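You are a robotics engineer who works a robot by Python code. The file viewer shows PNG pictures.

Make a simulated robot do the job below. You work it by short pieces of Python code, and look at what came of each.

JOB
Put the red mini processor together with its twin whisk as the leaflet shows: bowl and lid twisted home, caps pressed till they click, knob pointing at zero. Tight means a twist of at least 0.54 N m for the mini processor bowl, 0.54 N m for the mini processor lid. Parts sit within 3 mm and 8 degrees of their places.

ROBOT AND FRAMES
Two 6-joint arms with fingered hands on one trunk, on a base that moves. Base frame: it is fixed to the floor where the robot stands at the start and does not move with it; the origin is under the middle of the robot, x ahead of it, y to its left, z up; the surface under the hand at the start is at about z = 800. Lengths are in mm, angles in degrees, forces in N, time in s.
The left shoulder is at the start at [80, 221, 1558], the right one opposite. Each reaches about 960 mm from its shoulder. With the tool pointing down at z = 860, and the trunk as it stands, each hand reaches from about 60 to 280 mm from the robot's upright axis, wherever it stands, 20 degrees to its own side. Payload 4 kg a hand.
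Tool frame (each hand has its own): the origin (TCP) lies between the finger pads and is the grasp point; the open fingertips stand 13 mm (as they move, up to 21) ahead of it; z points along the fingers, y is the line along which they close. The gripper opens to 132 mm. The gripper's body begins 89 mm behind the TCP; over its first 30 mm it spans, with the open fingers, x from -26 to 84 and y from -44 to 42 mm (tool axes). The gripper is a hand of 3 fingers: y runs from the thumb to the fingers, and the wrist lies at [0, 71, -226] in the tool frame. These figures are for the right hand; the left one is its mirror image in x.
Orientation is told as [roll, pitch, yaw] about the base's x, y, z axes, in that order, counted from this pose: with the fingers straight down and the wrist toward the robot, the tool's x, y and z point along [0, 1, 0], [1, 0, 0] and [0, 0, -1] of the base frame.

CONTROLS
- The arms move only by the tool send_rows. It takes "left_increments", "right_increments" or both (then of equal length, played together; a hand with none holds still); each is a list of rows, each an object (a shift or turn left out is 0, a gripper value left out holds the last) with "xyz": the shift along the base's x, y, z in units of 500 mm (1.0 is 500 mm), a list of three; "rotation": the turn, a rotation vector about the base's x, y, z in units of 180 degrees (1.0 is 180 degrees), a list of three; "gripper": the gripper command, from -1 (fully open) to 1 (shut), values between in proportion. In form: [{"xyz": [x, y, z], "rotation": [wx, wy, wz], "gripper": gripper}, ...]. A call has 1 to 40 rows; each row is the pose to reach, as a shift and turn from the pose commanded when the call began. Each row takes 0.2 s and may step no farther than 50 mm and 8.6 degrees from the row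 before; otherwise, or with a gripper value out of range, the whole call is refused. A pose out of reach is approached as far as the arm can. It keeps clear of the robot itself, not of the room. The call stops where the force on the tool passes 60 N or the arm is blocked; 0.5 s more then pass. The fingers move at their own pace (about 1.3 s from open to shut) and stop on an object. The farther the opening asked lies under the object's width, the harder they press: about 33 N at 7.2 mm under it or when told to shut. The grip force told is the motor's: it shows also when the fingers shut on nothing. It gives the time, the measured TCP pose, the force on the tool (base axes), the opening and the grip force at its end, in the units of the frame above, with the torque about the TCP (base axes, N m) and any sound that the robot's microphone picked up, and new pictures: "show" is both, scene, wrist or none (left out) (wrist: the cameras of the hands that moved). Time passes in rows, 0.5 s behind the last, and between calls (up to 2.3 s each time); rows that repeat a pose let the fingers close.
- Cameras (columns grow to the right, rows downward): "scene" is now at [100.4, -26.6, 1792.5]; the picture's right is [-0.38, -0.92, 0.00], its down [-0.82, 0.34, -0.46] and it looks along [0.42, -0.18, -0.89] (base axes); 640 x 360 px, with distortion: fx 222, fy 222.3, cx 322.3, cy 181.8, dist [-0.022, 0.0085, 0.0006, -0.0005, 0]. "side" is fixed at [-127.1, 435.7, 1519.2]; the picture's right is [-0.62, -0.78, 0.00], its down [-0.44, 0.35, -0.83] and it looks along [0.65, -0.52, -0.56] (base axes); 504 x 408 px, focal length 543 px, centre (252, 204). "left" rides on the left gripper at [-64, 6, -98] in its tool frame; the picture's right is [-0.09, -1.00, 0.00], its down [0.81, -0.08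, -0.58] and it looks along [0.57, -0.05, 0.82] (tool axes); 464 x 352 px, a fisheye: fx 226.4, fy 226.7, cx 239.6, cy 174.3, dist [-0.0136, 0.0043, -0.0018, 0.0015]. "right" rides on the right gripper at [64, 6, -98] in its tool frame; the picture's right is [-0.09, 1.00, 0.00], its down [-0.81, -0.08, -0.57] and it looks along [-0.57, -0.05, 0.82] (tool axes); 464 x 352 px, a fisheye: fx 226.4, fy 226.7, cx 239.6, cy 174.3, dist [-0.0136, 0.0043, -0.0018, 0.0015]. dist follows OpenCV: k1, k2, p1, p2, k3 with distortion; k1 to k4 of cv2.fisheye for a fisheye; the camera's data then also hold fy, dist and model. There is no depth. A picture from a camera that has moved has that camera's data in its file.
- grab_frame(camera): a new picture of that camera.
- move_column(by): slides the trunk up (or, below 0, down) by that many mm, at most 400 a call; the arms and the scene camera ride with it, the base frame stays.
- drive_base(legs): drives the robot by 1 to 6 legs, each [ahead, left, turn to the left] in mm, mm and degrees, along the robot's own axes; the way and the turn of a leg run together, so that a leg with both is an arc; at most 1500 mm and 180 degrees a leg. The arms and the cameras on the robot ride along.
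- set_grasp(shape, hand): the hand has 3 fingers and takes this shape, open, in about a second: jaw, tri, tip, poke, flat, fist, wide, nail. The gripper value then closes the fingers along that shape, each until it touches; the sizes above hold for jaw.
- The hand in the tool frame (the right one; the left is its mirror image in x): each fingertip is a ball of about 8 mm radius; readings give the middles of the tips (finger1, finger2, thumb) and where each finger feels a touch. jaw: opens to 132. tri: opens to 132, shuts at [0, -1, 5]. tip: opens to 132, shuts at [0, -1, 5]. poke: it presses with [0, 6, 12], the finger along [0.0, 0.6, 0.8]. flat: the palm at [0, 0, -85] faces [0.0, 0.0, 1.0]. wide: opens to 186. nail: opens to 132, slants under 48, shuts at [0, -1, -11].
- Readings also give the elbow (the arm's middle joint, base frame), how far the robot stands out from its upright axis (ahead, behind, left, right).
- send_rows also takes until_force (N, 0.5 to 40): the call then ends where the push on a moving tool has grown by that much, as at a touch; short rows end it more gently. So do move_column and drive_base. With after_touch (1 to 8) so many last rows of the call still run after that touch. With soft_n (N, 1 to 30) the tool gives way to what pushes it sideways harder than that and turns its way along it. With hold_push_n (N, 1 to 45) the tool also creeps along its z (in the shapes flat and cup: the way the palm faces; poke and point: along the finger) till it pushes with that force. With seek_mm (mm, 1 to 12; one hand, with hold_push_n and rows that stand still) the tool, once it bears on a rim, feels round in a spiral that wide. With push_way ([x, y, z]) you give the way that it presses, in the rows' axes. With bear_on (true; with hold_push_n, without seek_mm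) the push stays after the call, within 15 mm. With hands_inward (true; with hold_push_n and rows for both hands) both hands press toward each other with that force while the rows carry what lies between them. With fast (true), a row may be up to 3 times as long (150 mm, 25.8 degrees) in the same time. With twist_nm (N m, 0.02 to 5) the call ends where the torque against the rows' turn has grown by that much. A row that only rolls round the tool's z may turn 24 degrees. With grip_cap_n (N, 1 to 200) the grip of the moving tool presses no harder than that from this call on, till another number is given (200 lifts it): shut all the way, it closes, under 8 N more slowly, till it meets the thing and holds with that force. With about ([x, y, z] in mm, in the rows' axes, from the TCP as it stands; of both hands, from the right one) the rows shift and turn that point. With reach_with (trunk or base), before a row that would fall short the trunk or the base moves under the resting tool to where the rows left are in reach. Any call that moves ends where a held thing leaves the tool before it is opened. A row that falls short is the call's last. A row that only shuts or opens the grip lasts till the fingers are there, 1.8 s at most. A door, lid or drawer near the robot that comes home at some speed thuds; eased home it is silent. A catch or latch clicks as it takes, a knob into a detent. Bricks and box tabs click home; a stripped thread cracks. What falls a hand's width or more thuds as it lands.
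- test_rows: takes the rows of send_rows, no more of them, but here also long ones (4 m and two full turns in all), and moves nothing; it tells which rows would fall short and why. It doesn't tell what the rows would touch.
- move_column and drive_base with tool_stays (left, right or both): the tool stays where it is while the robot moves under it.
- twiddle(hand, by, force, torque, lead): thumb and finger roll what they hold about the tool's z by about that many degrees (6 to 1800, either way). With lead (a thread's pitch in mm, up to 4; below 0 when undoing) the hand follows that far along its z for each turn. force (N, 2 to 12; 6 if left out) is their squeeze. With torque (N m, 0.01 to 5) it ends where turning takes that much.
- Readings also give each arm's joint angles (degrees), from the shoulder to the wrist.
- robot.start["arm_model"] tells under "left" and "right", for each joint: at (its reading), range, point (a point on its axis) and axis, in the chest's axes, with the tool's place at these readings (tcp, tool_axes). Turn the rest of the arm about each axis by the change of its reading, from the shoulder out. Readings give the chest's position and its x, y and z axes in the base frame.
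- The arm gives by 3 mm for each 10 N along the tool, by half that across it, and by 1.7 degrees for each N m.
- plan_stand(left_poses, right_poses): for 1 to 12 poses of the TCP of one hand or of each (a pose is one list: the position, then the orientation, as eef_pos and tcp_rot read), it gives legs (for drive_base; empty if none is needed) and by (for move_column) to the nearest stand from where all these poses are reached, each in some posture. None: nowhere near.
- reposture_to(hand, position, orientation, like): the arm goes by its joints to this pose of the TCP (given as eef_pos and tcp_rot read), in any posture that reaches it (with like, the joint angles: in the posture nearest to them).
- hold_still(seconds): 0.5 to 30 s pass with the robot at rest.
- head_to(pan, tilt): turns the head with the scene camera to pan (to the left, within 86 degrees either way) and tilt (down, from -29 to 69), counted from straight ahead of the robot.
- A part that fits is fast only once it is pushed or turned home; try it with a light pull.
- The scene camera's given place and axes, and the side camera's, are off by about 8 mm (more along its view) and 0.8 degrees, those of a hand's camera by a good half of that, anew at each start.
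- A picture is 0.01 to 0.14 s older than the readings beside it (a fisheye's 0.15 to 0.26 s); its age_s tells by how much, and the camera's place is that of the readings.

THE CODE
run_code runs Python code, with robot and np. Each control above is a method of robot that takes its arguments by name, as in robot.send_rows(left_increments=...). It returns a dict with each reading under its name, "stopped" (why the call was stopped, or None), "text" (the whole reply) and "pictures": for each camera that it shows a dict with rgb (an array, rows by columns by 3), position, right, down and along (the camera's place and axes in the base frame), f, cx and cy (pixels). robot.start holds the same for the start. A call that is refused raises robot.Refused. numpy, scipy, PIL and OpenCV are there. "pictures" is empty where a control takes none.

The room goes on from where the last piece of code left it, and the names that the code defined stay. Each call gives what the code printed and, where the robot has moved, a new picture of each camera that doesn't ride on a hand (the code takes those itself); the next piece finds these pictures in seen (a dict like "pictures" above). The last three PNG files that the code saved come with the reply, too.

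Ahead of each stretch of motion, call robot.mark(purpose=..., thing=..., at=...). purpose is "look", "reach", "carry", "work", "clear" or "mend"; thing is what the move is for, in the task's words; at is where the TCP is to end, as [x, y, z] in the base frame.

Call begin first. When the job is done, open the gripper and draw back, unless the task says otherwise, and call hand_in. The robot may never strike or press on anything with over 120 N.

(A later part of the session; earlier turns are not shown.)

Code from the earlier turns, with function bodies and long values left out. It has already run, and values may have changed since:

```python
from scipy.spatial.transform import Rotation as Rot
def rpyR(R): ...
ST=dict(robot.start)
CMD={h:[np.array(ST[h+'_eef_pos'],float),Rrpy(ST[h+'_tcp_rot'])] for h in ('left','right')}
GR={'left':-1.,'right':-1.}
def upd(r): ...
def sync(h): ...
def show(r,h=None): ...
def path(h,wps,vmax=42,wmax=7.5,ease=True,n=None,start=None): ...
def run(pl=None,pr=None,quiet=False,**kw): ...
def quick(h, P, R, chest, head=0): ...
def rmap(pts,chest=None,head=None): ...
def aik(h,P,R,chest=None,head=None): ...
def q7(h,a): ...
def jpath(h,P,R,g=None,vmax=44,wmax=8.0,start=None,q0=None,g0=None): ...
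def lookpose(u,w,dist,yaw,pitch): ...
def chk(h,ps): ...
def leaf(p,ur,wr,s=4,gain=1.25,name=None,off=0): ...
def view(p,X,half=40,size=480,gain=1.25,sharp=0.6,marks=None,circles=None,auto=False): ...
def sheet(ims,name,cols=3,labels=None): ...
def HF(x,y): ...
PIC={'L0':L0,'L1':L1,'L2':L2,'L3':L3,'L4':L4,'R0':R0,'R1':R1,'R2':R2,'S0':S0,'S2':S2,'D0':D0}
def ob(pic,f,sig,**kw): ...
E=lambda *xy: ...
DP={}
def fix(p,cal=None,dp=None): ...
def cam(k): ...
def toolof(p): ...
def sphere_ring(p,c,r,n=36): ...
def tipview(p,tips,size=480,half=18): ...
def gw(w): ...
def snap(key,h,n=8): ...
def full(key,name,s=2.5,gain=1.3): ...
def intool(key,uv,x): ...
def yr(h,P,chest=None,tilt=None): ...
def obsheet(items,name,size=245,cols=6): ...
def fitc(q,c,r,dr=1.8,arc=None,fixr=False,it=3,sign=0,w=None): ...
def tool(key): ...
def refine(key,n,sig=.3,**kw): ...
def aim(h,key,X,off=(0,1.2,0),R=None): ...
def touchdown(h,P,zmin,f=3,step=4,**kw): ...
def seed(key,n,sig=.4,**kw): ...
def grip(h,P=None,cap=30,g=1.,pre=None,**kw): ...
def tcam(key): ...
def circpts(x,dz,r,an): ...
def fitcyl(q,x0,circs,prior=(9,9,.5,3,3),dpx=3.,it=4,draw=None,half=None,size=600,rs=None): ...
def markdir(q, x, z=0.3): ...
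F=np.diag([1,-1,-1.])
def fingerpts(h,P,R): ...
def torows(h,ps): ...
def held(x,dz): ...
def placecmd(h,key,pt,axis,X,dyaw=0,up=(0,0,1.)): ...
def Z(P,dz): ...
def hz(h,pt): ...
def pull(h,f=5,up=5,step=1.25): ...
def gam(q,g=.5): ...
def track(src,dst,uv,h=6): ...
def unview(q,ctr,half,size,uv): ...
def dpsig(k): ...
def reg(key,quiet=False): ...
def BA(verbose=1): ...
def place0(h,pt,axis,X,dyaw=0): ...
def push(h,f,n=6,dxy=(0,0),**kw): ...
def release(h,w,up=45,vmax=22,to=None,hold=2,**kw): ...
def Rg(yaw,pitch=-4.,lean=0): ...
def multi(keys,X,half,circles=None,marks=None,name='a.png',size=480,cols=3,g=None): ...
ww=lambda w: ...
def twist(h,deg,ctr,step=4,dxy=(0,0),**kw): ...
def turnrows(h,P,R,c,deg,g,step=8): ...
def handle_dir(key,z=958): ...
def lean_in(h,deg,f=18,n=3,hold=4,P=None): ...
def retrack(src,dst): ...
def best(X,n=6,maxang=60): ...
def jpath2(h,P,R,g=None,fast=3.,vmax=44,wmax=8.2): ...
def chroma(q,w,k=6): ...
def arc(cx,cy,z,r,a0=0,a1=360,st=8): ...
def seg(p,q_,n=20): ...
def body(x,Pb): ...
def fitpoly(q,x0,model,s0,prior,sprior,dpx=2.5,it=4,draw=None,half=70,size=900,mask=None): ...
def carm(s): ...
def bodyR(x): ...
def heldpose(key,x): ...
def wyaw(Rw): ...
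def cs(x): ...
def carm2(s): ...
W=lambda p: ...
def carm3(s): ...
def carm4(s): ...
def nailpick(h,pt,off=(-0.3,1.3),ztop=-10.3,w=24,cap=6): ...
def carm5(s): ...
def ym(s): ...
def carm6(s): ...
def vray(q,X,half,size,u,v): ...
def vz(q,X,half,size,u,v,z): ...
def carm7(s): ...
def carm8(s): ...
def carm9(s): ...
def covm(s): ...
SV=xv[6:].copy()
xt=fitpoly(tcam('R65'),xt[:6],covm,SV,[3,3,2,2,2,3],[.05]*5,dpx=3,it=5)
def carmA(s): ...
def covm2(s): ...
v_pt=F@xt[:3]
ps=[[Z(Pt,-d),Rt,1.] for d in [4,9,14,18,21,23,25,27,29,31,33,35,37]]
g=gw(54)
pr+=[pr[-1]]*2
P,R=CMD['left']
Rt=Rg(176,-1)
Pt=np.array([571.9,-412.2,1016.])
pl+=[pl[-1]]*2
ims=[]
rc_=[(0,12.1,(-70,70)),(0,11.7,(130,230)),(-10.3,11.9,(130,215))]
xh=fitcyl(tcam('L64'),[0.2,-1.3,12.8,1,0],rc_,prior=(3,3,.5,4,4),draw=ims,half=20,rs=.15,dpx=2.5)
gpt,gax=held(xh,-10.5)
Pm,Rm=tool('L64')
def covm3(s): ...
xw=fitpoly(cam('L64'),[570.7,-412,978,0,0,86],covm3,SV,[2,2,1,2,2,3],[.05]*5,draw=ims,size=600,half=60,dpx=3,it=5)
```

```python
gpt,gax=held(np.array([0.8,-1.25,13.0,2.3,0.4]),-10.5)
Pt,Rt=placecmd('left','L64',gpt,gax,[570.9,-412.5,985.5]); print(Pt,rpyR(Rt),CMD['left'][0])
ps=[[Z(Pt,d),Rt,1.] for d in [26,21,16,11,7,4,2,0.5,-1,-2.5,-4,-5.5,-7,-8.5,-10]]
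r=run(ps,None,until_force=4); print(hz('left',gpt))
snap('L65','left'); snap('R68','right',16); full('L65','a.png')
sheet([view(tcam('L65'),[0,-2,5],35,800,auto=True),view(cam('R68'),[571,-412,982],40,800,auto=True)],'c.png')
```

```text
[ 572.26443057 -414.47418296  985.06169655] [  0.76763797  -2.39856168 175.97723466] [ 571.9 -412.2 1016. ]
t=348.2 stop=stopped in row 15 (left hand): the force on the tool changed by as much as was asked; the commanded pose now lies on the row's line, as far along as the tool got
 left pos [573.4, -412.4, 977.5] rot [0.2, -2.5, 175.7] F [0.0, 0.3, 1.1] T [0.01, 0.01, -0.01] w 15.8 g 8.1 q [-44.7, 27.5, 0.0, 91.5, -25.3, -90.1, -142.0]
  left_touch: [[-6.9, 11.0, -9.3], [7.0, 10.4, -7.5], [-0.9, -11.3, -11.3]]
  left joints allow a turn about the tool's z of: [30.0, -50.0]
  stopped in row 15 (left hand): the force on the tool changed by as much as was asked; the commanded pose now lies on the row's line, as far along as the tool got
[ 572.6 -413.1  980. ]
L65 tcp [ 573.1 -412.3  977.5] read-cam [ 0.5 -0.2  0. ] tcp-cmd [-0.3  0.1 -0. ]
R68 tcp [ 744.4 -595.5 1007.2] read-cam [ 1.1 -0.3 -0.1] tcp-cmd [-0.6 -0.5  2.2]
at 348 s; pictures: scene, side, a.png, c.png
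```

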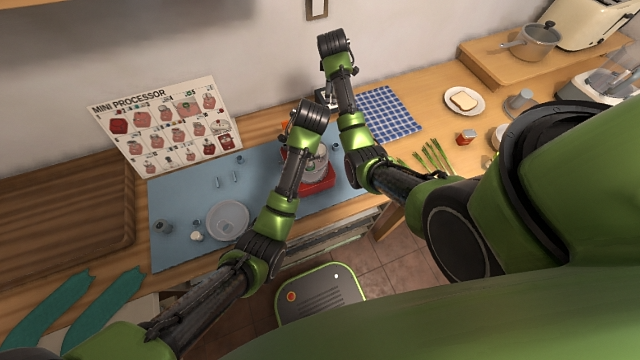

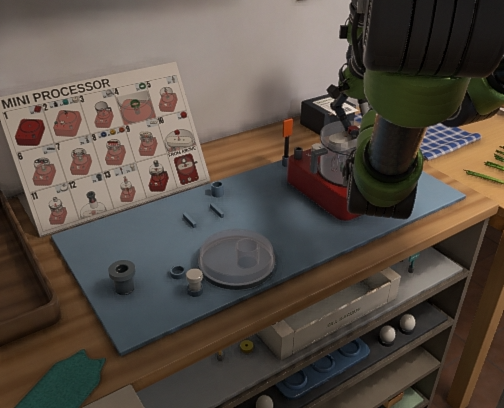

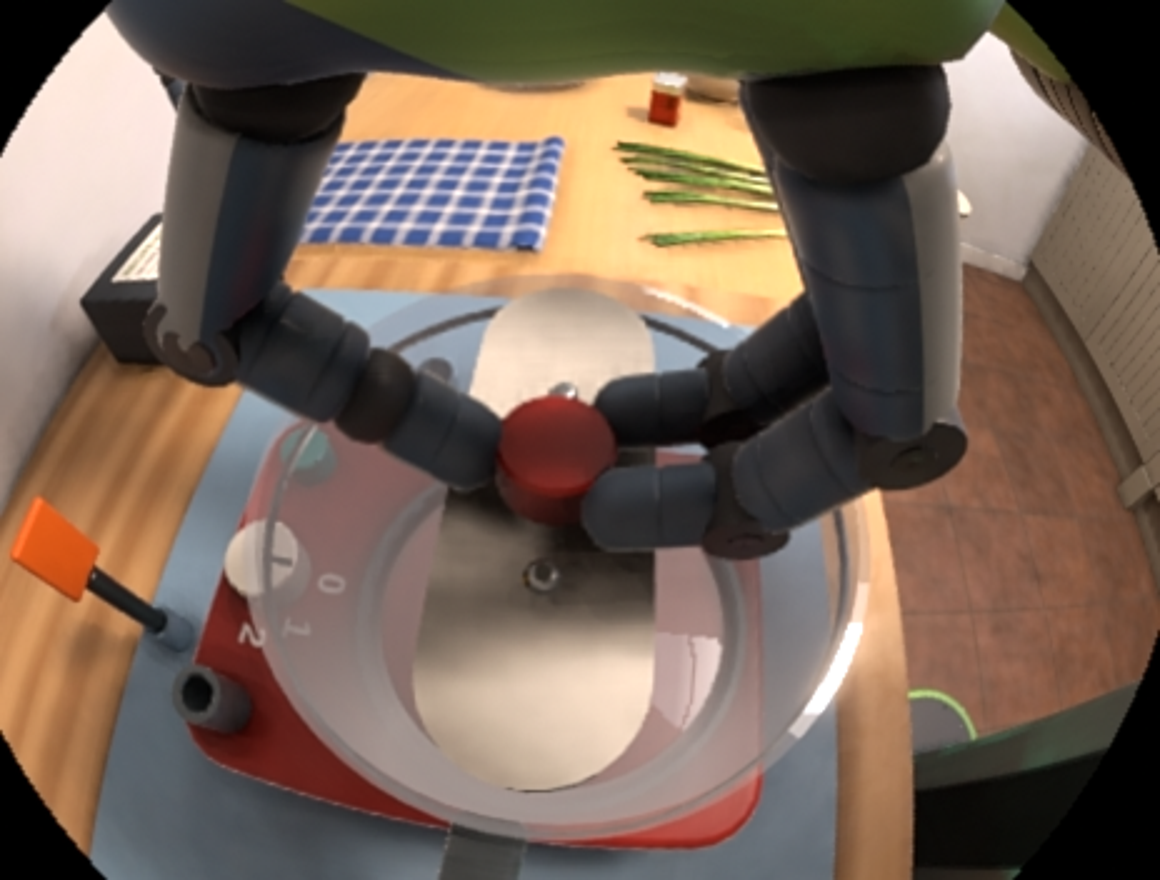

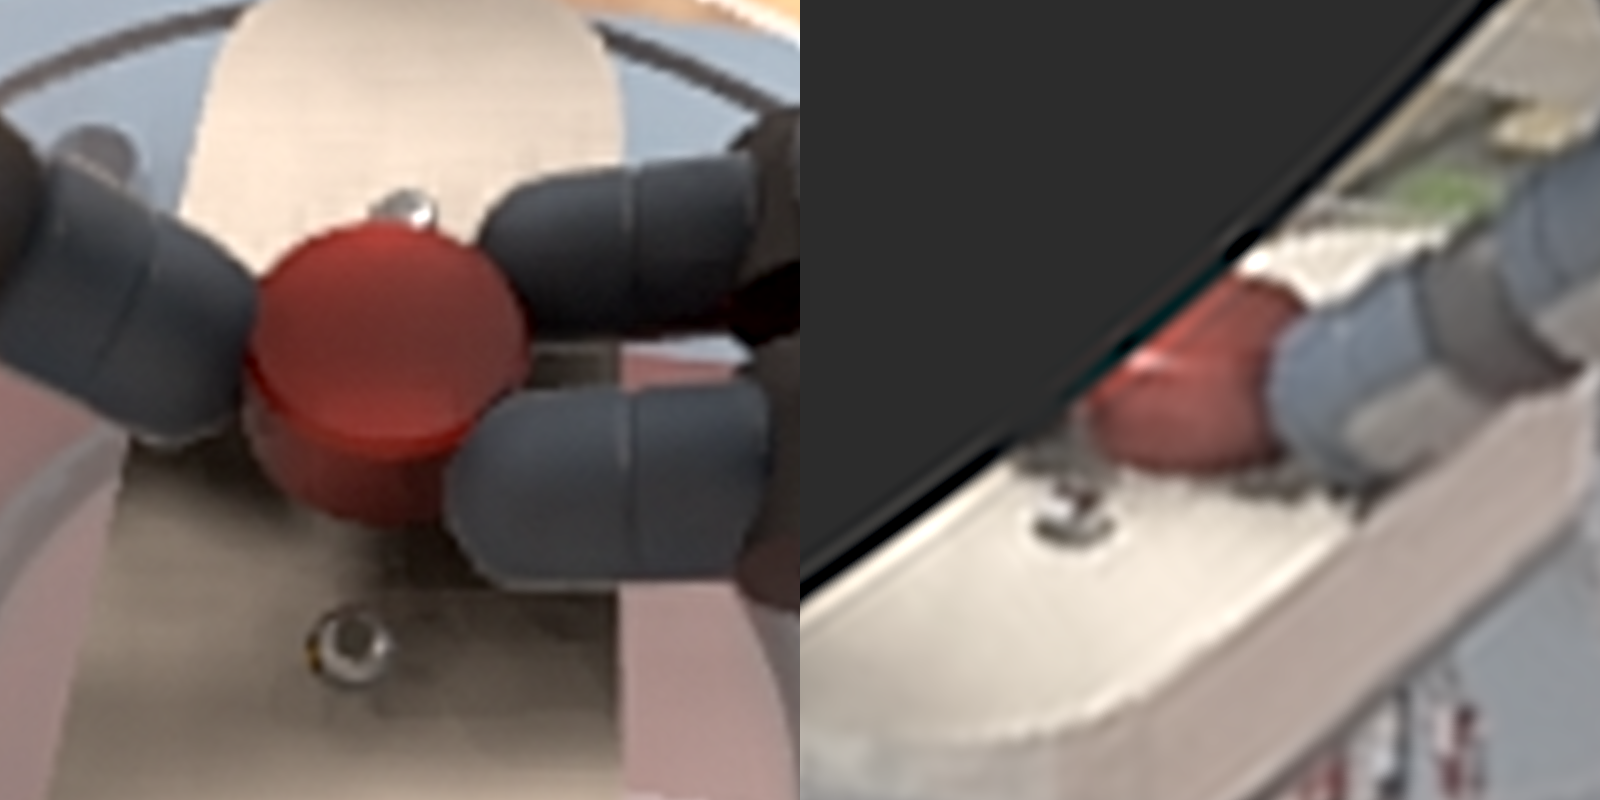

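```python
P,R=CMD['left']; g=gw(24)
C=np.array([P[0],P[1],0])+(R@np.array([0.8,1.2,0]))*[1,1,0]
R1=Rg(175.7,0.5); Pp=C-R1@np.array([0,-2,0])*[1,1,0]+[0,0,990.5-1.2]; print(P,Pp)
g3=gw(3)
ps=[[P,R,g],[Z(P,3),R,g],[Z(P,10),R,g],[Z(Pp,5),R1,g],[Z(Pp,6),R1,gw(14)],[Z(Pp,5),R1,g3],[Z(Pp,4),R1,g3],[Z(Pp,3),R1,g3]]
robot.mark(purpose='work',thing='red cap',at=Z(Pp,-2).tolist())
r=run(ps,None,grip_cap_n=33)
r=touchdown('left',Pp+[0,0,3],Pp[2]-5,f=4,step=1.5); print(r['left_fingertips'])
snap('L66','left'); view(tcam('L66'),[0,2,0],35,800,auto=True).save('c.png')
```

```text
[ 573.4 -412.4  977.5] [ 570.15036128 -412.9579118   989.3       ]
t=351.5 stop=None
 left pos [568.7, -413.0, 991.8] rot [0.5, 0.7, 175.7] F [0.4, -0.1, -0.2] T [0.0, 0.02, 0.04] w 3.6 g 0.0 q [-45.9, 26.6, 0.0, 95.1, -27.8, -90.4, -142.1]
  left joints allow a turn about the tool's z of: [30.0, -50.0]
t=353.0 stop=stopped in row 5 (left hand): the force on the tool changed by as much as was asked; the commanded pose now lies on the row's line, as far along as the tool got
 left pos [569.5, -413.7, 990.6] rot [0.4, 0.8, 175.7] F [0.3, -0.1, 2.1] T [0.03, -0.05, 0.02] w 2.6 g 0.0 q [-46.0, 26.5, 0.0, 94.9, -27.9, -90.1, -142.0]
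  left_touch: [None, None, [-1.5, -7.0, -2.0]]
  left joints allow a turn about the tool's z of: [30.0, -50.0]
  stopped in row 5 (left hand): the force on the tool changed by as much as was asked; the commanded pose now lies on the row's line, as far along as the tool got
[[-11.9, 9.5, -11.1], [12.1, 8.9, -10.9], [-0.3, -9.6, -11.7]]
L66 tcp [ 569.2 -412.9  990.9] read-cam [ 0.6 -1.5 -0.6] tcp-cmd [-0.3  0.8  0.3]
at 353 s; pictures: scene, side, c.png
```

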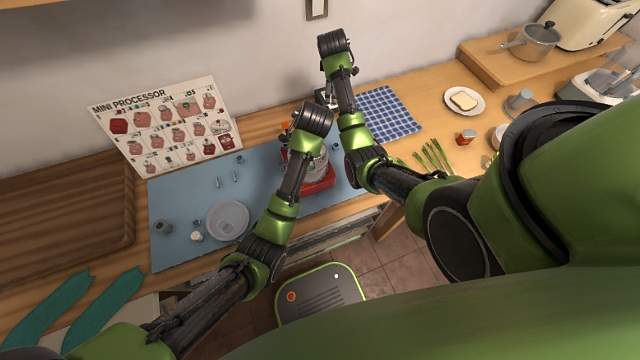

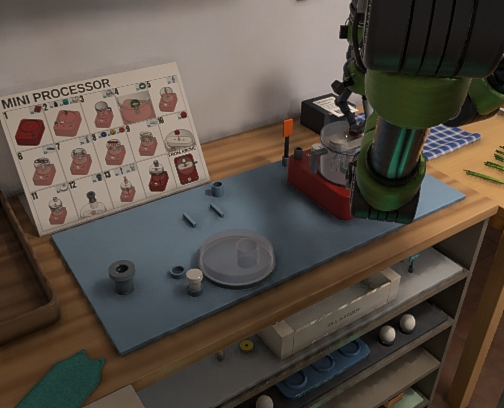

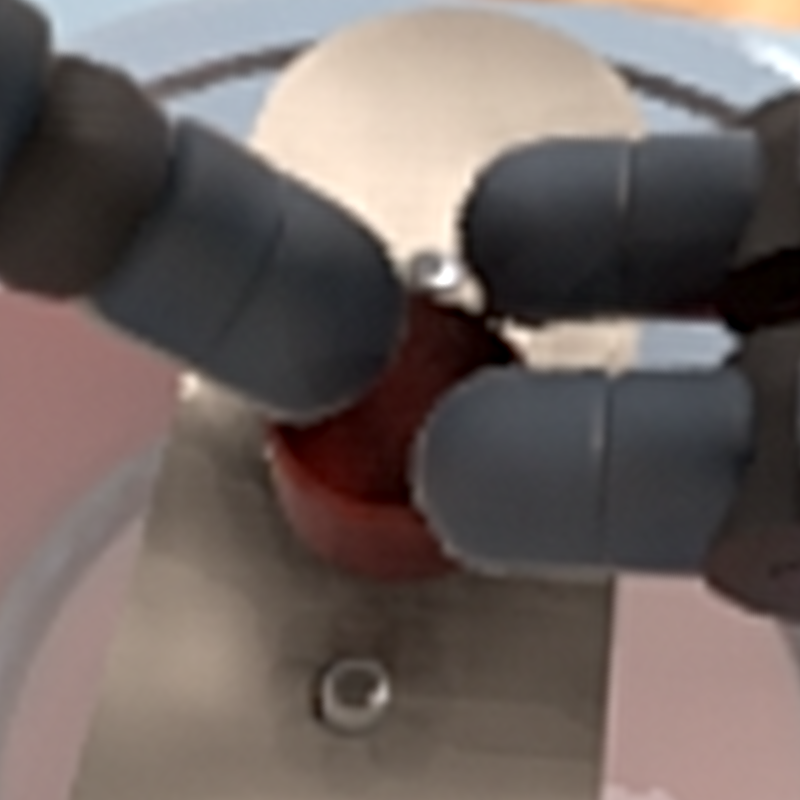

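```python
r=push('left',30,n=8); print(r['left_fingertips'])
snap('L67','left'); snap('R69','right',16)
sheet([view(tcam('L67'),[0,2,0],35,800,auto=True),view(cam('R69'),[571,-412,982],40,800,auto=True)],'c.png')
```

```text
t=355.2 stop=None
 left pos [567.7, -415.4, 981.9] rot [0.7, 1.2, 175.6] F [-3.1, 2.0, 29.1] T [0.08, 0.06, 0.01] w 4.0 g 3.7 q [-46.0, 26.1, 0.0, 93.8, -27.9, -88.4, -141.1]
  left_mean force: [-1.06, 0.86, 21.59]
  left_touch: [[-7.1, 4.9, -9.6], [7.2, 3.6, -9.9], [-4.0, -0.6, -9.7]]
  right_mean force: [0.04, -0.1, 0.0]
  left joints allow a turn about the tool's z of: [30.0, -50.0]
  heard: snap
[[-12.1, 4.9, -16.1], [12.3, 4.4, -15.5], [0.2, -4.1, -17.2]]
L67 tcp [ 567.8 -414.9  982.3] read-cam [-0.3 -0.9 -0.9] tcp-cmd [0.1 0.5 0.4]
R69 tcp [ 743.1 -594.5 1009.4] read-cam [ 2.4 -1.4 -1.6] tcp-cmd [-1.9  0.5  4.4]
at 355 s; pictures: scene, side, c.png
```

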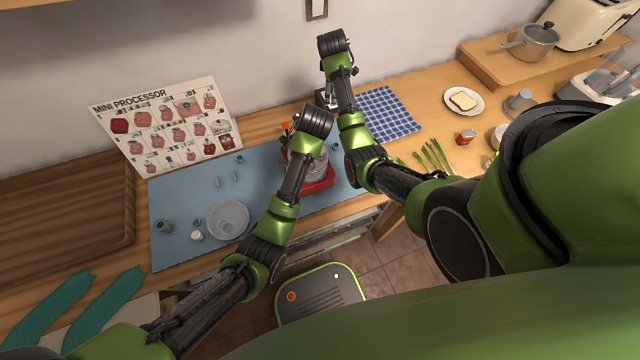

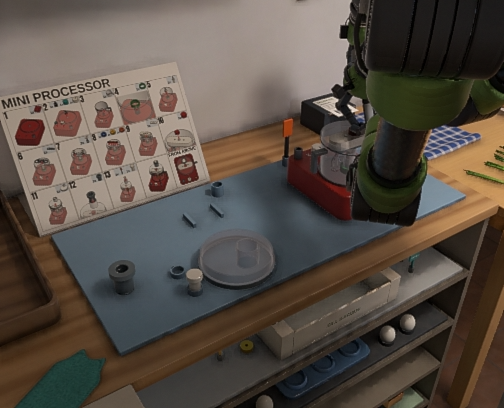

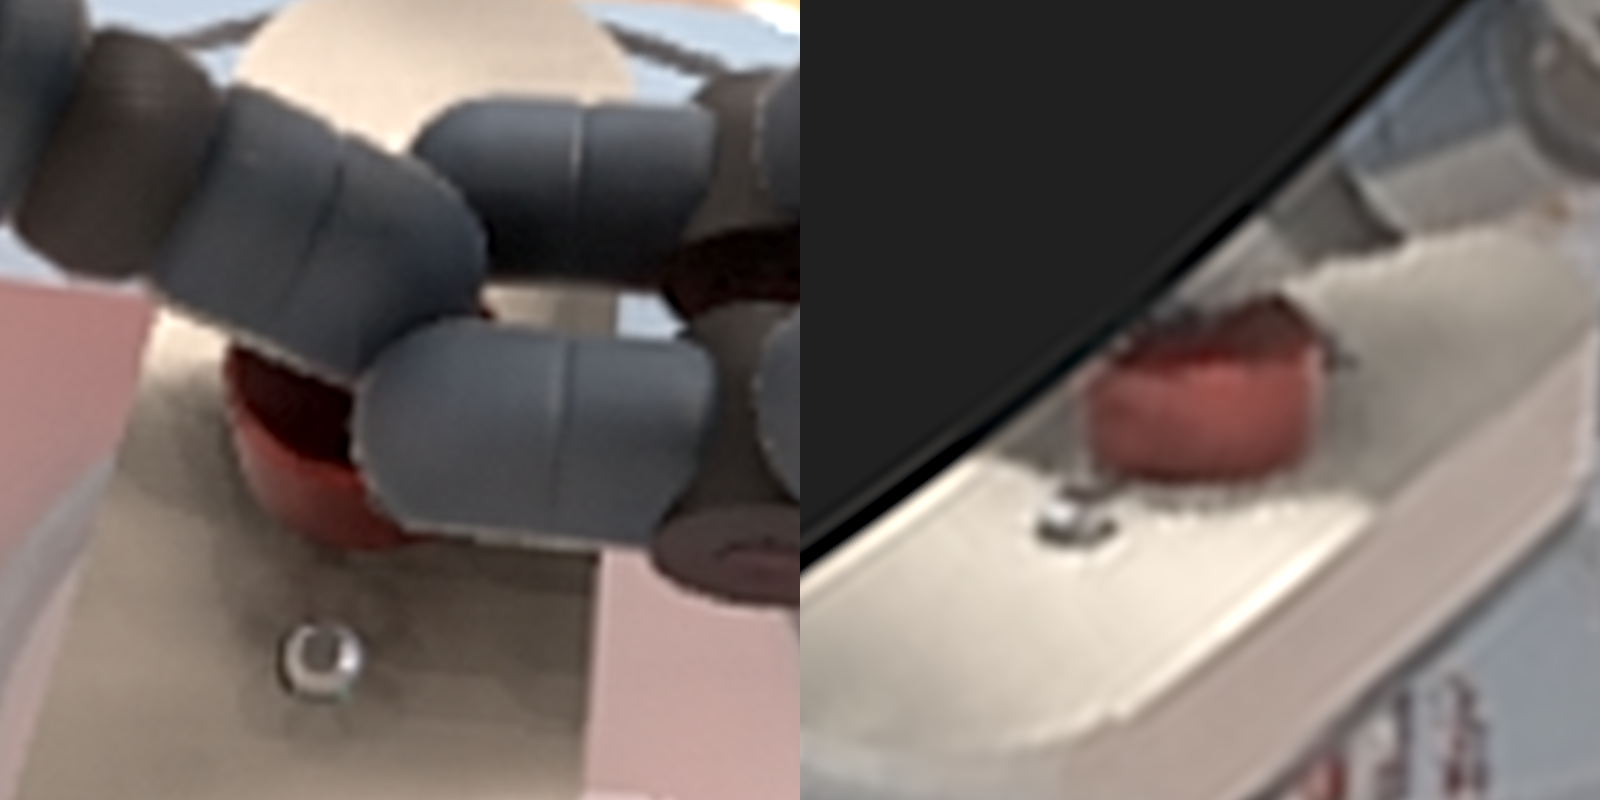

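```python
for n,P in dict(lid=[545,-58,812],lidh=[545,-58,900],top=[570,-412,1030],seat=[570,-412,968]).items(): print(n,'L',yr('left',np.array(P,float)),'| R',yr('right',np.array(P,float)))
for n,P in dict(push=[607,147,860],inner=[521,46,855],chute=[520,-408,1050],chute2=[520,-408,1100]).items(): print(n,'L',yr('left',np.array(P,float)))
ks=['L26','L27','L32','L55','R50','R65']
multi(ks,[540,-58,835],95,name='a.png',size=640,cols=3)
```

```text
lid L  +68..166 -181..278 | R  +91..216 -231..356
lidh L  +87..164 -182..260 | R  +113..215 -232..334
top L  +53..124 -147..218 | R  +123..173 -198..248
seat L  +42..126 -145..229 | R  +108..175 -196..263
push L  +98..191 -208..302
inner L  +95..181 -197..284
chute L  +60..120 -144..204
chute2 L  +72..119 -146..192
at 355 s; pictures: a.png
```

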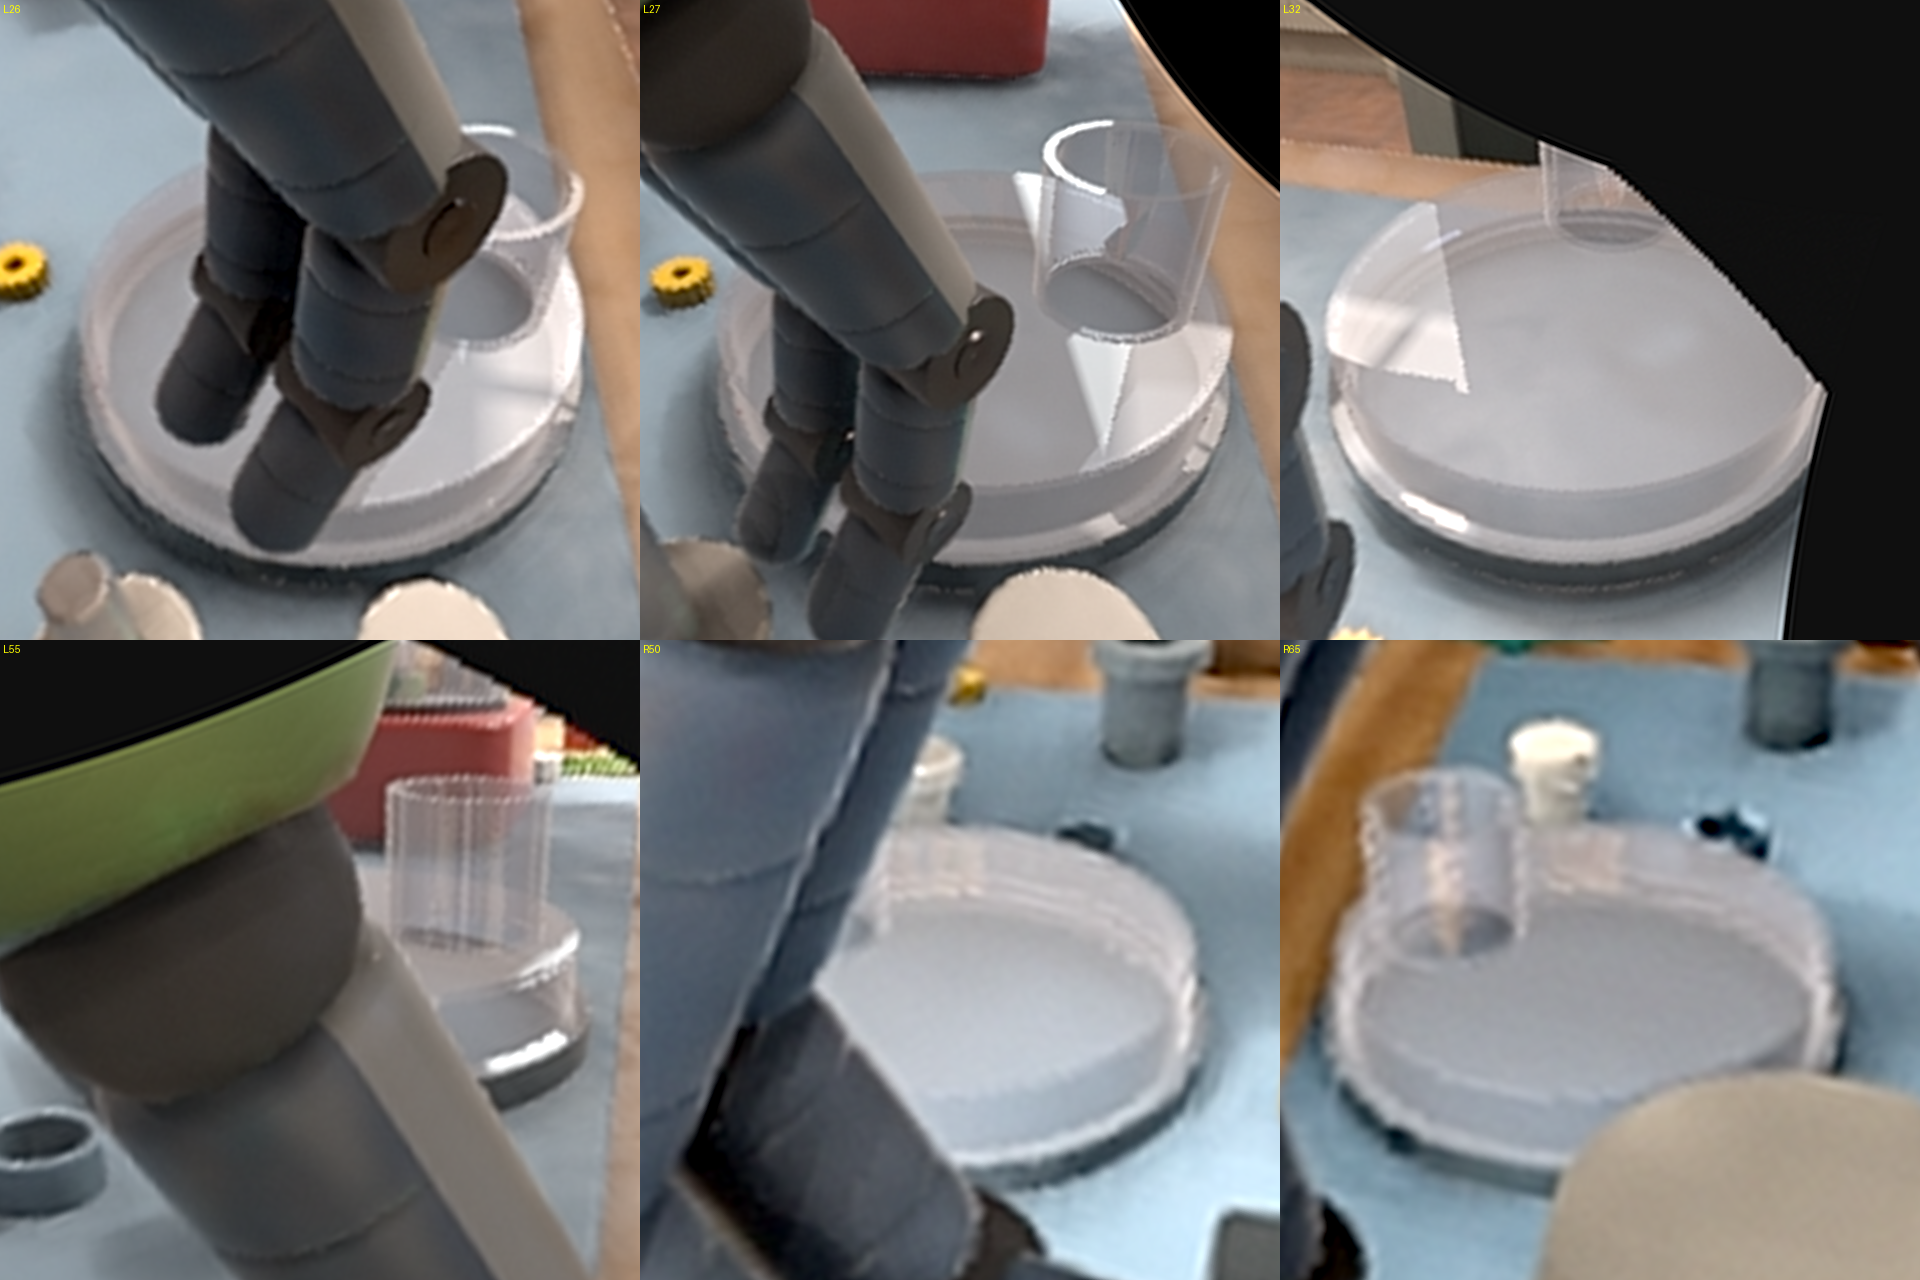

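```python
def lidc(c,ang,r1=75,z1=821,r2=71,z2=841,e=44,r3=20.5,z3=884):
    cx,cy=c[0]+e*np.cos(np.radians(ang)),c[1]+e*np.sin(np.radians(ang))
    return [(c[0],c[1],812,r1),(c[0],c[1],z1,r1),(c[0],c[1],z2,r2),(cx,cy,z2,r3),(cx,cy,z3,r3)]
# triangulate the chute top and foot from two views
def tri(obs):
    A=np.zeros((3,3)); b=np.zeros(3)
    for k,X,half,size,u,v in obs:
        q=cam(k); d=vray(q,X,half,size,u,v)-q['position']; d/=np.linalg.norm(d); M=np.eye(3)-np.outer(d,d); A+=M; b+=M@q['position']
    return np.linalg.solve(A,b)
X=[540,-58,835]
ob('L55',HF,.5,pusher=(512,130),y1=(546,490),matFL=(648,727)); reg('L55')
top=tri([('L27',X,95,640,1137-640,160),('L55',X,95,640,468,790-640),('R65',X,95,640,1440-1280,800-640)])
foot=tri([('L27',X,95,640,1110-640,295),('L55',X,95,640,468,935-640),('R65',X,95,640,1450-1280,922-640),('L32',X,95,640,1610-1280,212)])
print(top,foot)
multi(ks,X,95,name='a.png',size=640,cols=3,circles=lidc((545,-58),np.degrees(np.arctan2(top[1]+58,top[0]-545)),e=np.hypot(top[1]+58,top[0]-545),z2=foot[2],z3=top[2]))
```

```text
L55 dp [ 0.   -0.52 -1.11 -0.01  0.06  0.18] {'pusher': (0.2, -0.5), 'y1': (1.0, -0.3), 'matFL': (-1.8, 0.5)}
[496.73313407 -57.57189786 886.83592561] [496.70366639 -59.03973239 845.4917893 ]
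at 355 s; pictures: a.png
```

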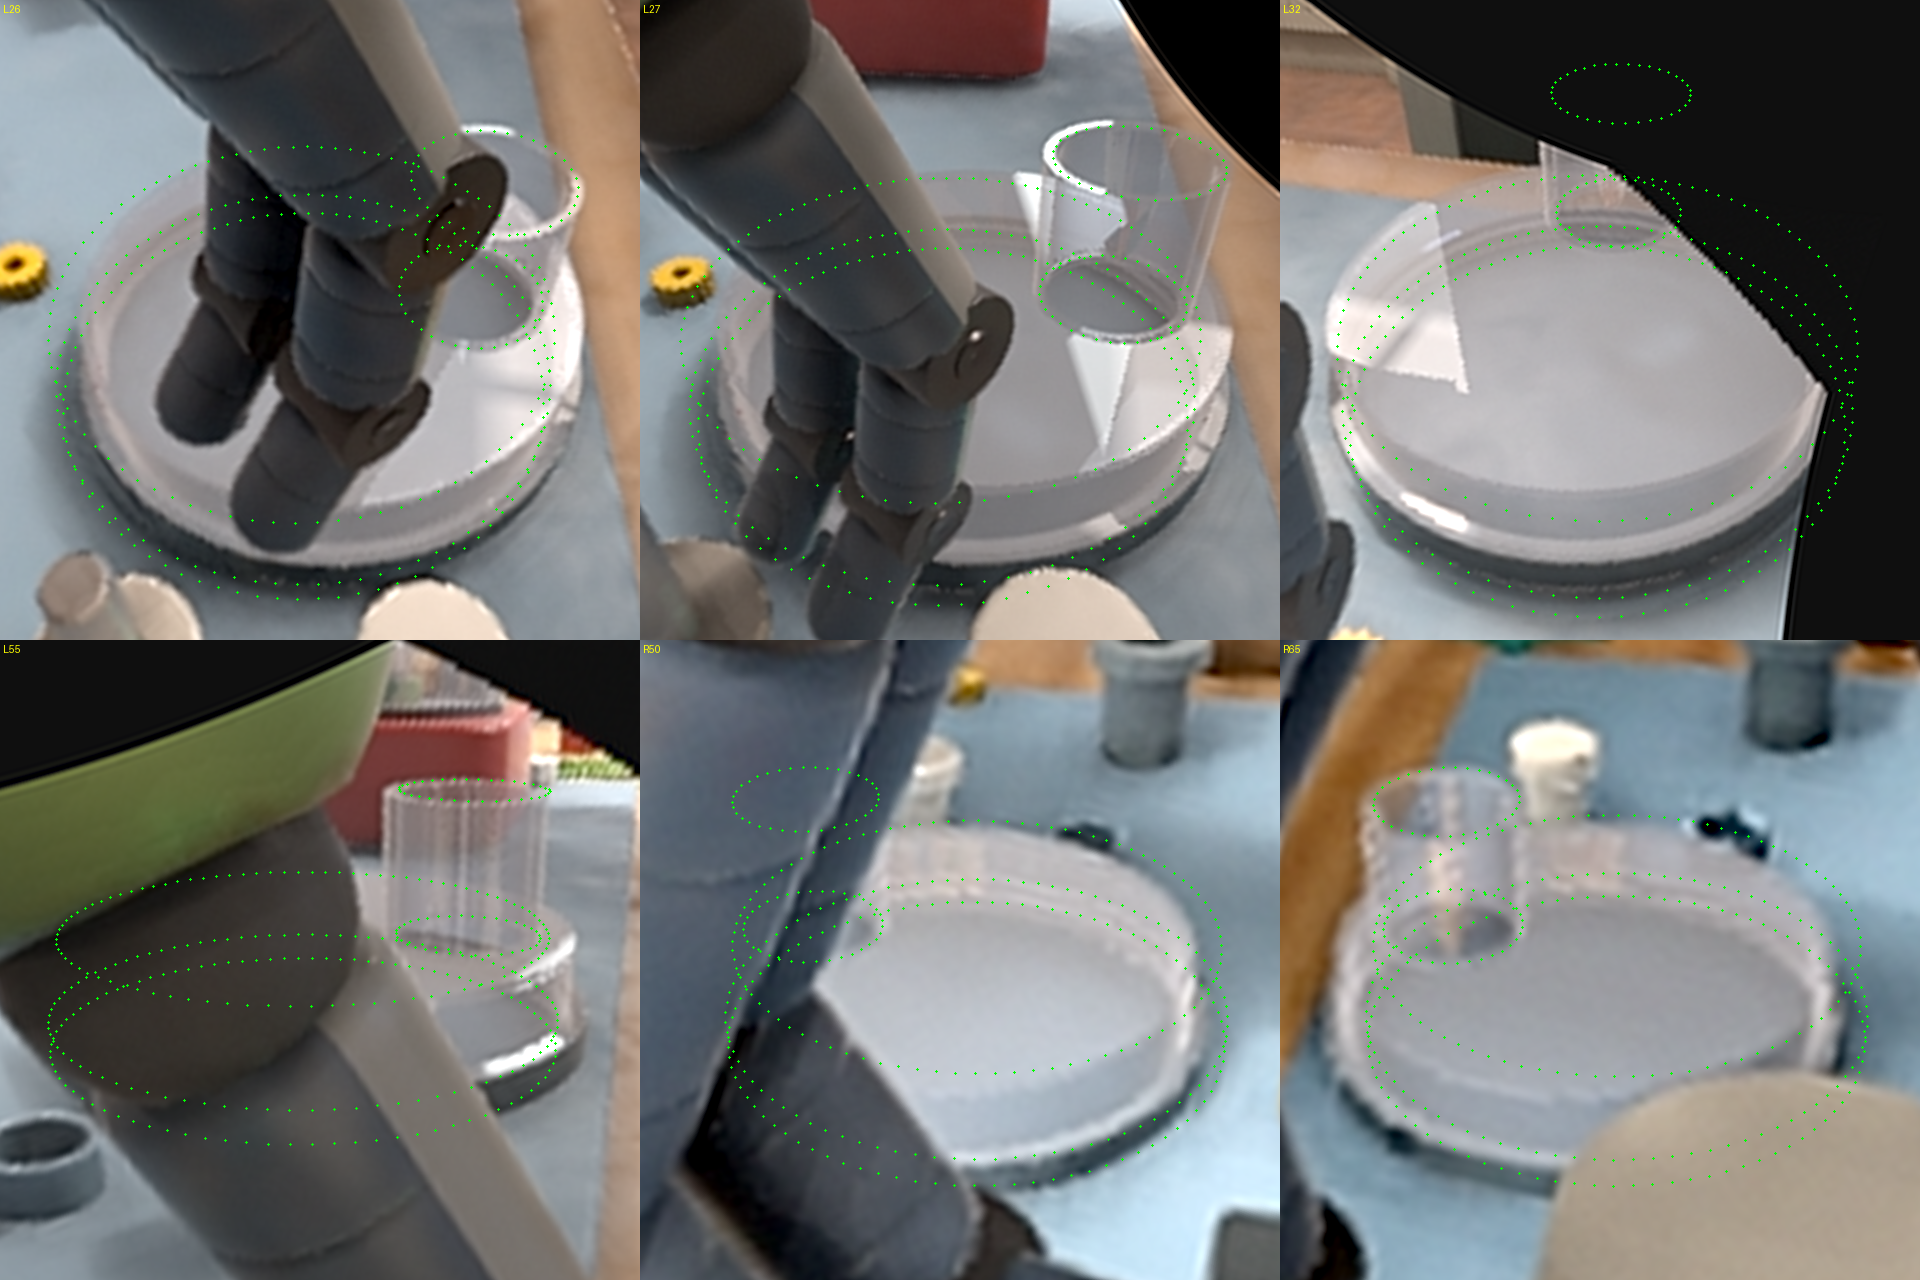

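```python
multi(ks,X,95,name='a.png',size=640,cols=3,circles=lidc((535.2,-59.3),178.5,r1=75.5,z1=821,r2=71,e=39,z2=843,z3=887,r3=22))
```

```text
at 355 s; pictures: a.png
```

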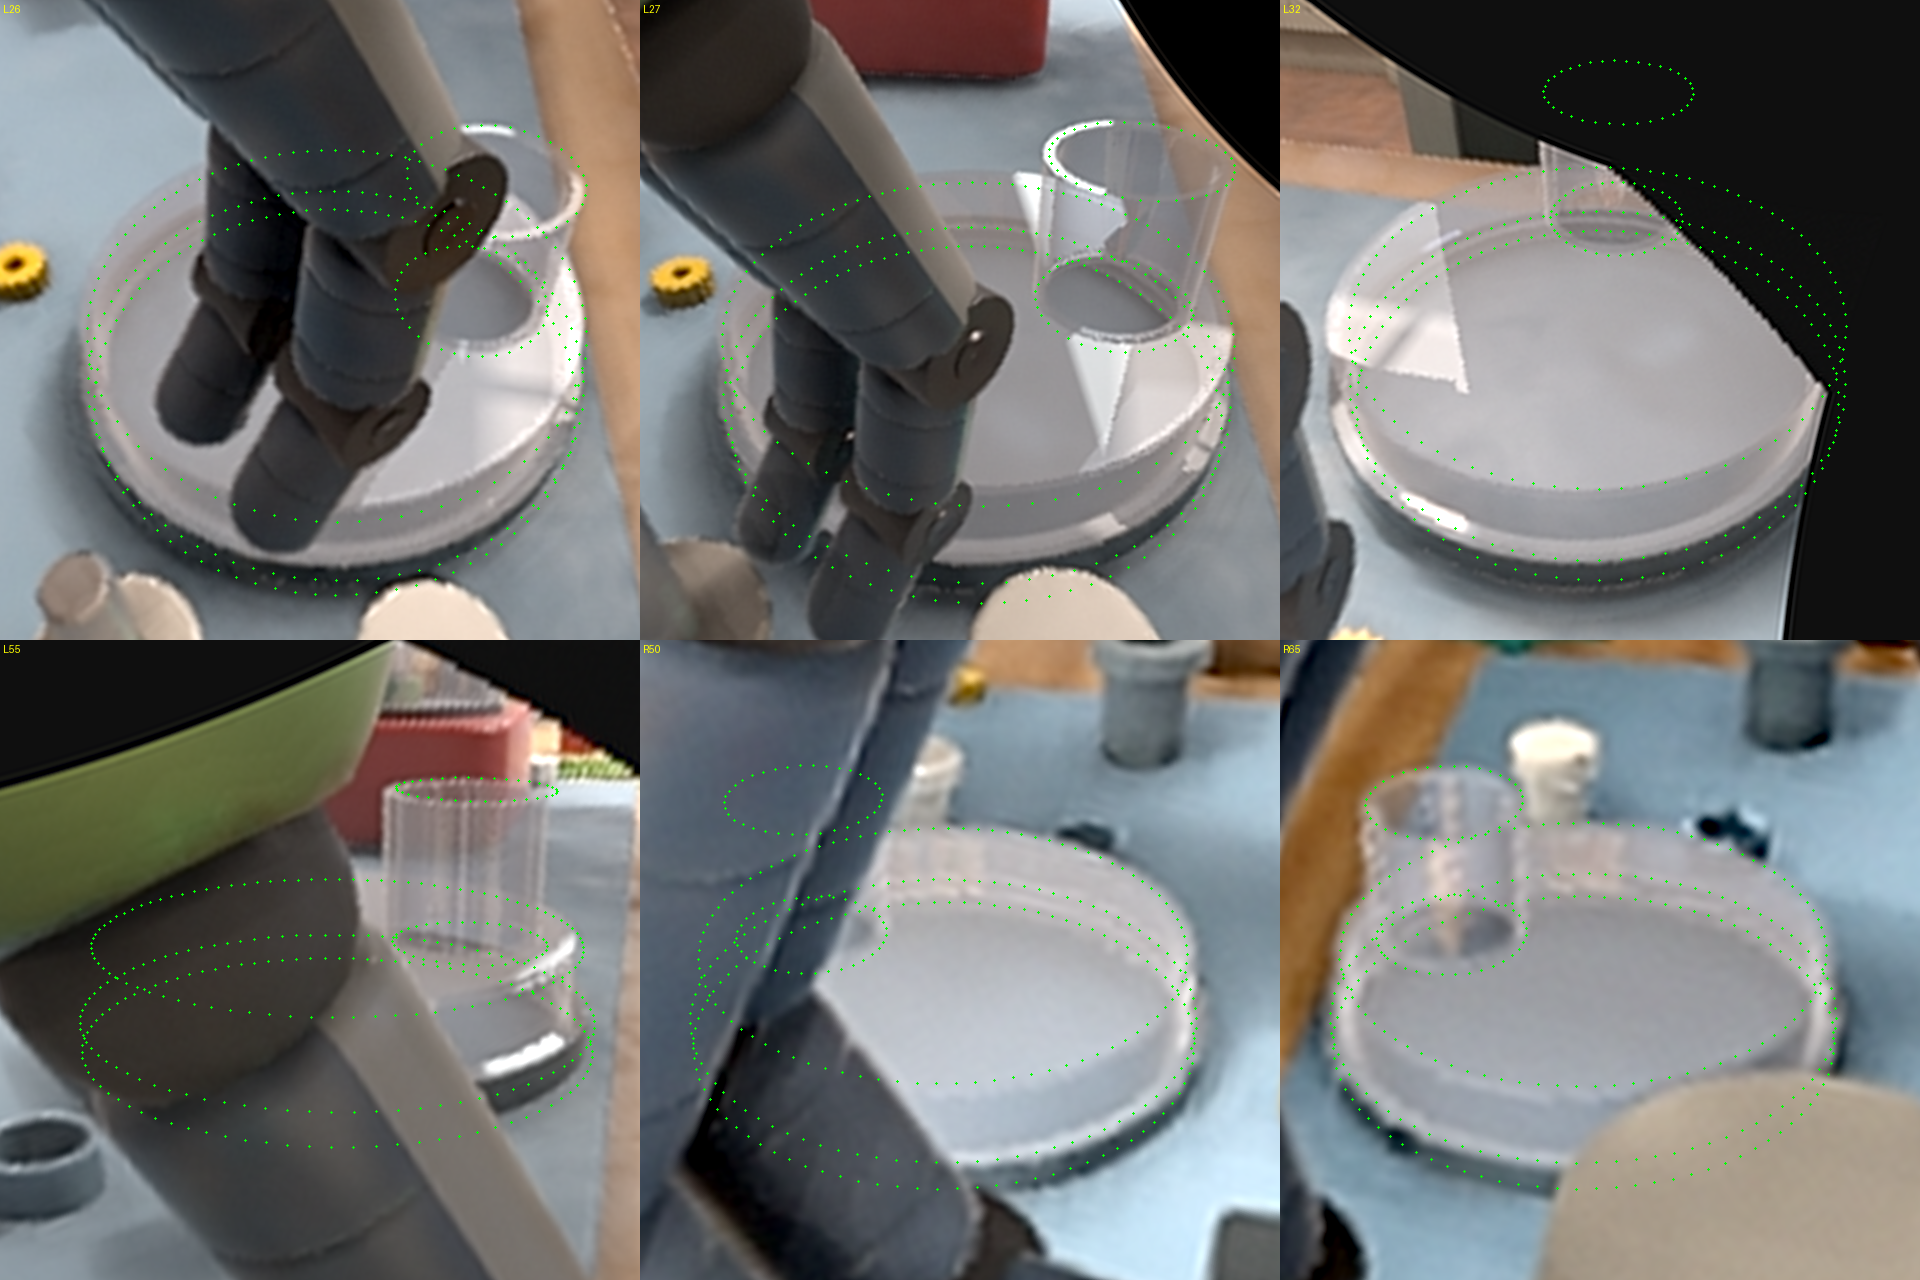

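```python
for k,p in PIC.items():
    if p['name'] in('left','right') and 'tips' in p and abs(p['tips'][0][1])>70: print(k,p['tips'].tolist(),p['tcp'].round(0))
def elbow(h,P,R,ch=None):
    a,m=aik(h,P,R,ch); return a.round(1),round(m)
```

```text
L5 [[-11.8, 73.8, 4.6], [12.4, 73.4, 4.5], [0.3, -74.5, 4.3]] [ 900.   13. 1023.]
R21 [[12.0, 71.1, 6.2], [-12.0, 71.9, 5.6], [0.4, -68.7, 6.2]] [ 690. -613.  951.]
L16 [[-12.1, 102.4, -12.9], [12.0, 102.0, -13.0], [-0.1, -102.3, -13.9]] [726. 123. 970.]
L17 [[-12.0, 78.4, 2.3], [11.9, 77.4, 2.7], [-0.5, -77.7, 1.9]] [728. 125. 902.]
L18 [[-12.1, 76.7, 2.5], [11.8, 75.5, 4.4], [0.4, -78.7, 2.4]] [727. 124. 928.]
L19 [[-12.1, 76.7, 2.5], [11.8, 75.5, 4.4], [0.4, -78.7, 2.4]] [ 569. -415. 1019.]
R22 [[12.1, 73.8, 5.1], [-11.8, 73.8, 5.2], [-0.5, -75.6, 3.5]] [ 690. -614.  951.]
L20 [[-12.1, 76.7, 2.5], [11.8, 75.5, 4.4], [-0.6, -78.7, 2.0]] [ 569. -415.  974.]
R23 [[12.1, 73.8, 5.1], [-11.8, 73.8, 5.2], [-0.5, -75.6, 3.5]] [ 690. -614.  951.]
L21 [[-12.7, 89.3, -3.9], [12.2, 88.5, -4.2], [0.2, -90.1, -6.2]] [ 571. -411.  971.]
L22 [[-12.4, 79.0, 2.1], [11.9, 78.3, 2.0], [0.5, -77.0, 2.1]] [ 572. -412.  972.]
L23 [[-12.4, 79.0, 2.1], [12.7, 78.5, 1.2], [0.5, -77.0, 2.1]] [ 572. -414.  971.]
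L24 [[-11.4, 75.1, 5.1], [12.0, 74.1, 4.3], [-0.2, -75.8, 4.6]] [ 586. -344. 1042.]
R24 [[12.1, 73.8, 5.1], [-11.8, 73.8, 5.2], [-0.5, -75.6, 3.5]] [ 690. -614.  951.]
R44 [[11.7, 71.9, 6.6], [-12.0, 72.7, 6.9], [-0.7, -73.6, 4.6]] [ 645. -567.  897.]
R61 [[12.7, 74.0, 6.2], [-11.9, 74.5, 5.5], [1.0, -75.1, 4.4]] [ 528. -622.  872.]
R62 [[12.7, 74.0, 6.2], [-11.9, 74.5, 5.5], [1.0, -75.1, 4.4]] [ 528. -623.  872.]
at 355 s; pictures: none, as the robot has not moved
```

```python
ch=np.array(ST['chest position']); print(ch)
for dz in (0,50,90):
    c=ch+[0,0,dz]; print('dz',dz)
    for n,P in dict(lid=[536,-62,836],lidh=[536,-62,905],mid=[550,-250,1050],top=[570,-412,1040],seat=[570,-412,994],spat=[765,-412,935],sock=[691,-364,1040]).items(): print('  R',n,yr('right',np.array(P,float),c),round(aik('right',np.array(P,float),Rg(150,0),c)[1]))
    for n,P in dict(push=[607,147,860],inner=[521,46,855],chute=[531,-409,1060],chute2=[531,-409,1115]).items(): print('  L',n,yr('left',np.array(P,float),c),round(aik('left',np.array(P,float),Rg(190,0),c)[1]))
```

```text
[  69.2 -227.1 1389.5]
dz 0
  R lid  +90..216 -232..358 82
  R lidh  +117..215 -233..331 114
  R mid  +145..193 -219..267 274
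  R top  +125..173 -198..245 314
  R seat  +114..174 -197..257 298
  R spat  +61..175 -192..306 97
  R sock  +109..178 -200..269 190
  L push  +98..191 -208..302 218
  L inner  +95..181 -197..284 298
  L chute  +62..121 -145..204 205
  L chute2  +75..119 -147..191 213
dz 50
  R lid  +99..217 -231..349 55
  R lidh  +101..216 -232..346 91
  R mid  +133..194 -217..279 259
  R top  +113..174 -196..258 296
  R seat  +103..175 -195..268 276
  R spat  +79..176 -192..288 78
  R sock  +99..179 -199..279 176
  L push  +85..192 -207..314 187
  L inner  +84..182 -196..295 260
  L chute  +52..122 -144..214 193
  L chute2  +63..121 -145..203 206
dz 90
  R lid  +123..217 -230..324 32
  R lidh  -0..11 +76..216 -231..359 71
  R mid  +124..195 -216..287 244
  R top  +104..175 -195..266 279
  R seat  +95..176 -194..276 255
  R spat  +94..176 -191..273 59
  R sock  +91..179 -199..287 162
  L push  +72..193 -207..328 160
  L inner  +74..183 -196..305 228
  L chute  +44..123 -143..221 180
  L chute2  +55..121 -144..211 197
at 355 s; pictures: none, as the robot has not moved
```

```python
robot.mark(purpose='clear',thing='red cap',at=[568,-414,1025])
r=upd(robot.move_column(by=45)); show(r); sync('left'); sync('right')
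LID=np.array([535.8,-62.5,812.])
P,R=CMD['left']
pl=path('left',[(P+[0,40,22],Rg(180,0),gw(30)),(np.array([590,-50,1060.]),Rg(205,0),gw(70)),(np.array([625,255,1000.]),Rg(232,-3),gw(125))],vmax=44)
P,R=CMD['right']; Ph=np.array([LID[0],LID[1],915.]); Rh=Rg(123,-0.5)
pr=[[P,R,GR['right']]]*3+path('right',[(np.array([650,-420,1062.]),Rg(152,-1),gw(70)),(np.array([560,-170,1045.]),Rg(153,-1),gw(110)),(np.array([538,-68,965.]),Rg(135,-.5),gw(130)),(Ph,Rh,gw(132))],vmax=36); pr+=[pr[-1]]
print(len(pl),len(pr)); assert chk('left',pl) and chk('right',pr)
n=max(len(pl),len(pr)); A=pl+[pl[-1]]*(n-len(pl))
print('wrist gap',min(np.linalg.norm((a[0]+a[1]@[0,71,-226])-(b[0]+b[1]@[0,71,-226])) for a,b in zip(A,pr)))
robot.mark(purpose='reach',thing='lid',at=[LID[0],LID[1],836])
r=run(pl,pr)
r=upd(robot.set_grasp(shape='wide',hand='right')); GR['right']=-1.
snap('R70','right'); full('R70','a.png'); snap('S21','scene'); view(cam('S21'),[570,-412,950],95,700,auto=True).save('c.png')
```

```text
t=356.4 stop=the held thing left the tool; the commanded pose is now the measured one
 left pos [570.0, -414.9, 1003.1] rot [0.3, 0.6, 175.7] F [-0.3, 0.1, 0.1] T [0.01, -0.02, 0.0] w 3.2 g 0.0 q [-46.0, 25.4, 0.0, 93.2, -27.8, -87.7, -140.7]
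 right pos [744.4, -594.9, 1042.1] rot [0.0, -1.9, 145.1] F [-0.3, -0.2, -0.2] T [0.02, -0.02, 0.03] w 39.7 g 0.0 q [6.7, 36.0, 0.0, 83.2, -14.6, -83.6, -159.0]
18 24
left reach margin 185 bend max 103 roll 141..160
right reach margin 79 bend max 108 roll -159..-82
wrist gap 247.28189156594217
t=362.2 stop=None
 left pos [623.6, 257.4, 998.3] rot [0.1, -3.0, -128.1] F [0.0, 1.1, -0.1] T [0.02, 0.04, 0.01] w 125.5 g 0.1 q [31.7, 20.0, 0.0, 101.7, -14.4, -87.1, -159.4]
 right pos [534.6, -62.7, 916.7] rot [-0.1, -0.8, 122.8] F [-0.1, -0.5, 0.8] T [0.01, 0.0, -0.01] w 131.2 g 0.1 q [-54.8, 31.8, 0.0, 68.2, -39.6, -108.7, -82.3]
  left joints allow a turn about the tool's z of: [10.0, -60.0]
  right joints allow a turn about the tool's z of: [10.0, -90.0]
R70 tcp [535.6 -63.2 916.4] read-cam [-1.8  1.3  1. ] tcp-cmd [-0.2 -0.7  1.4]
at 363 s; pictures: scene, side, a.png, c.png
```

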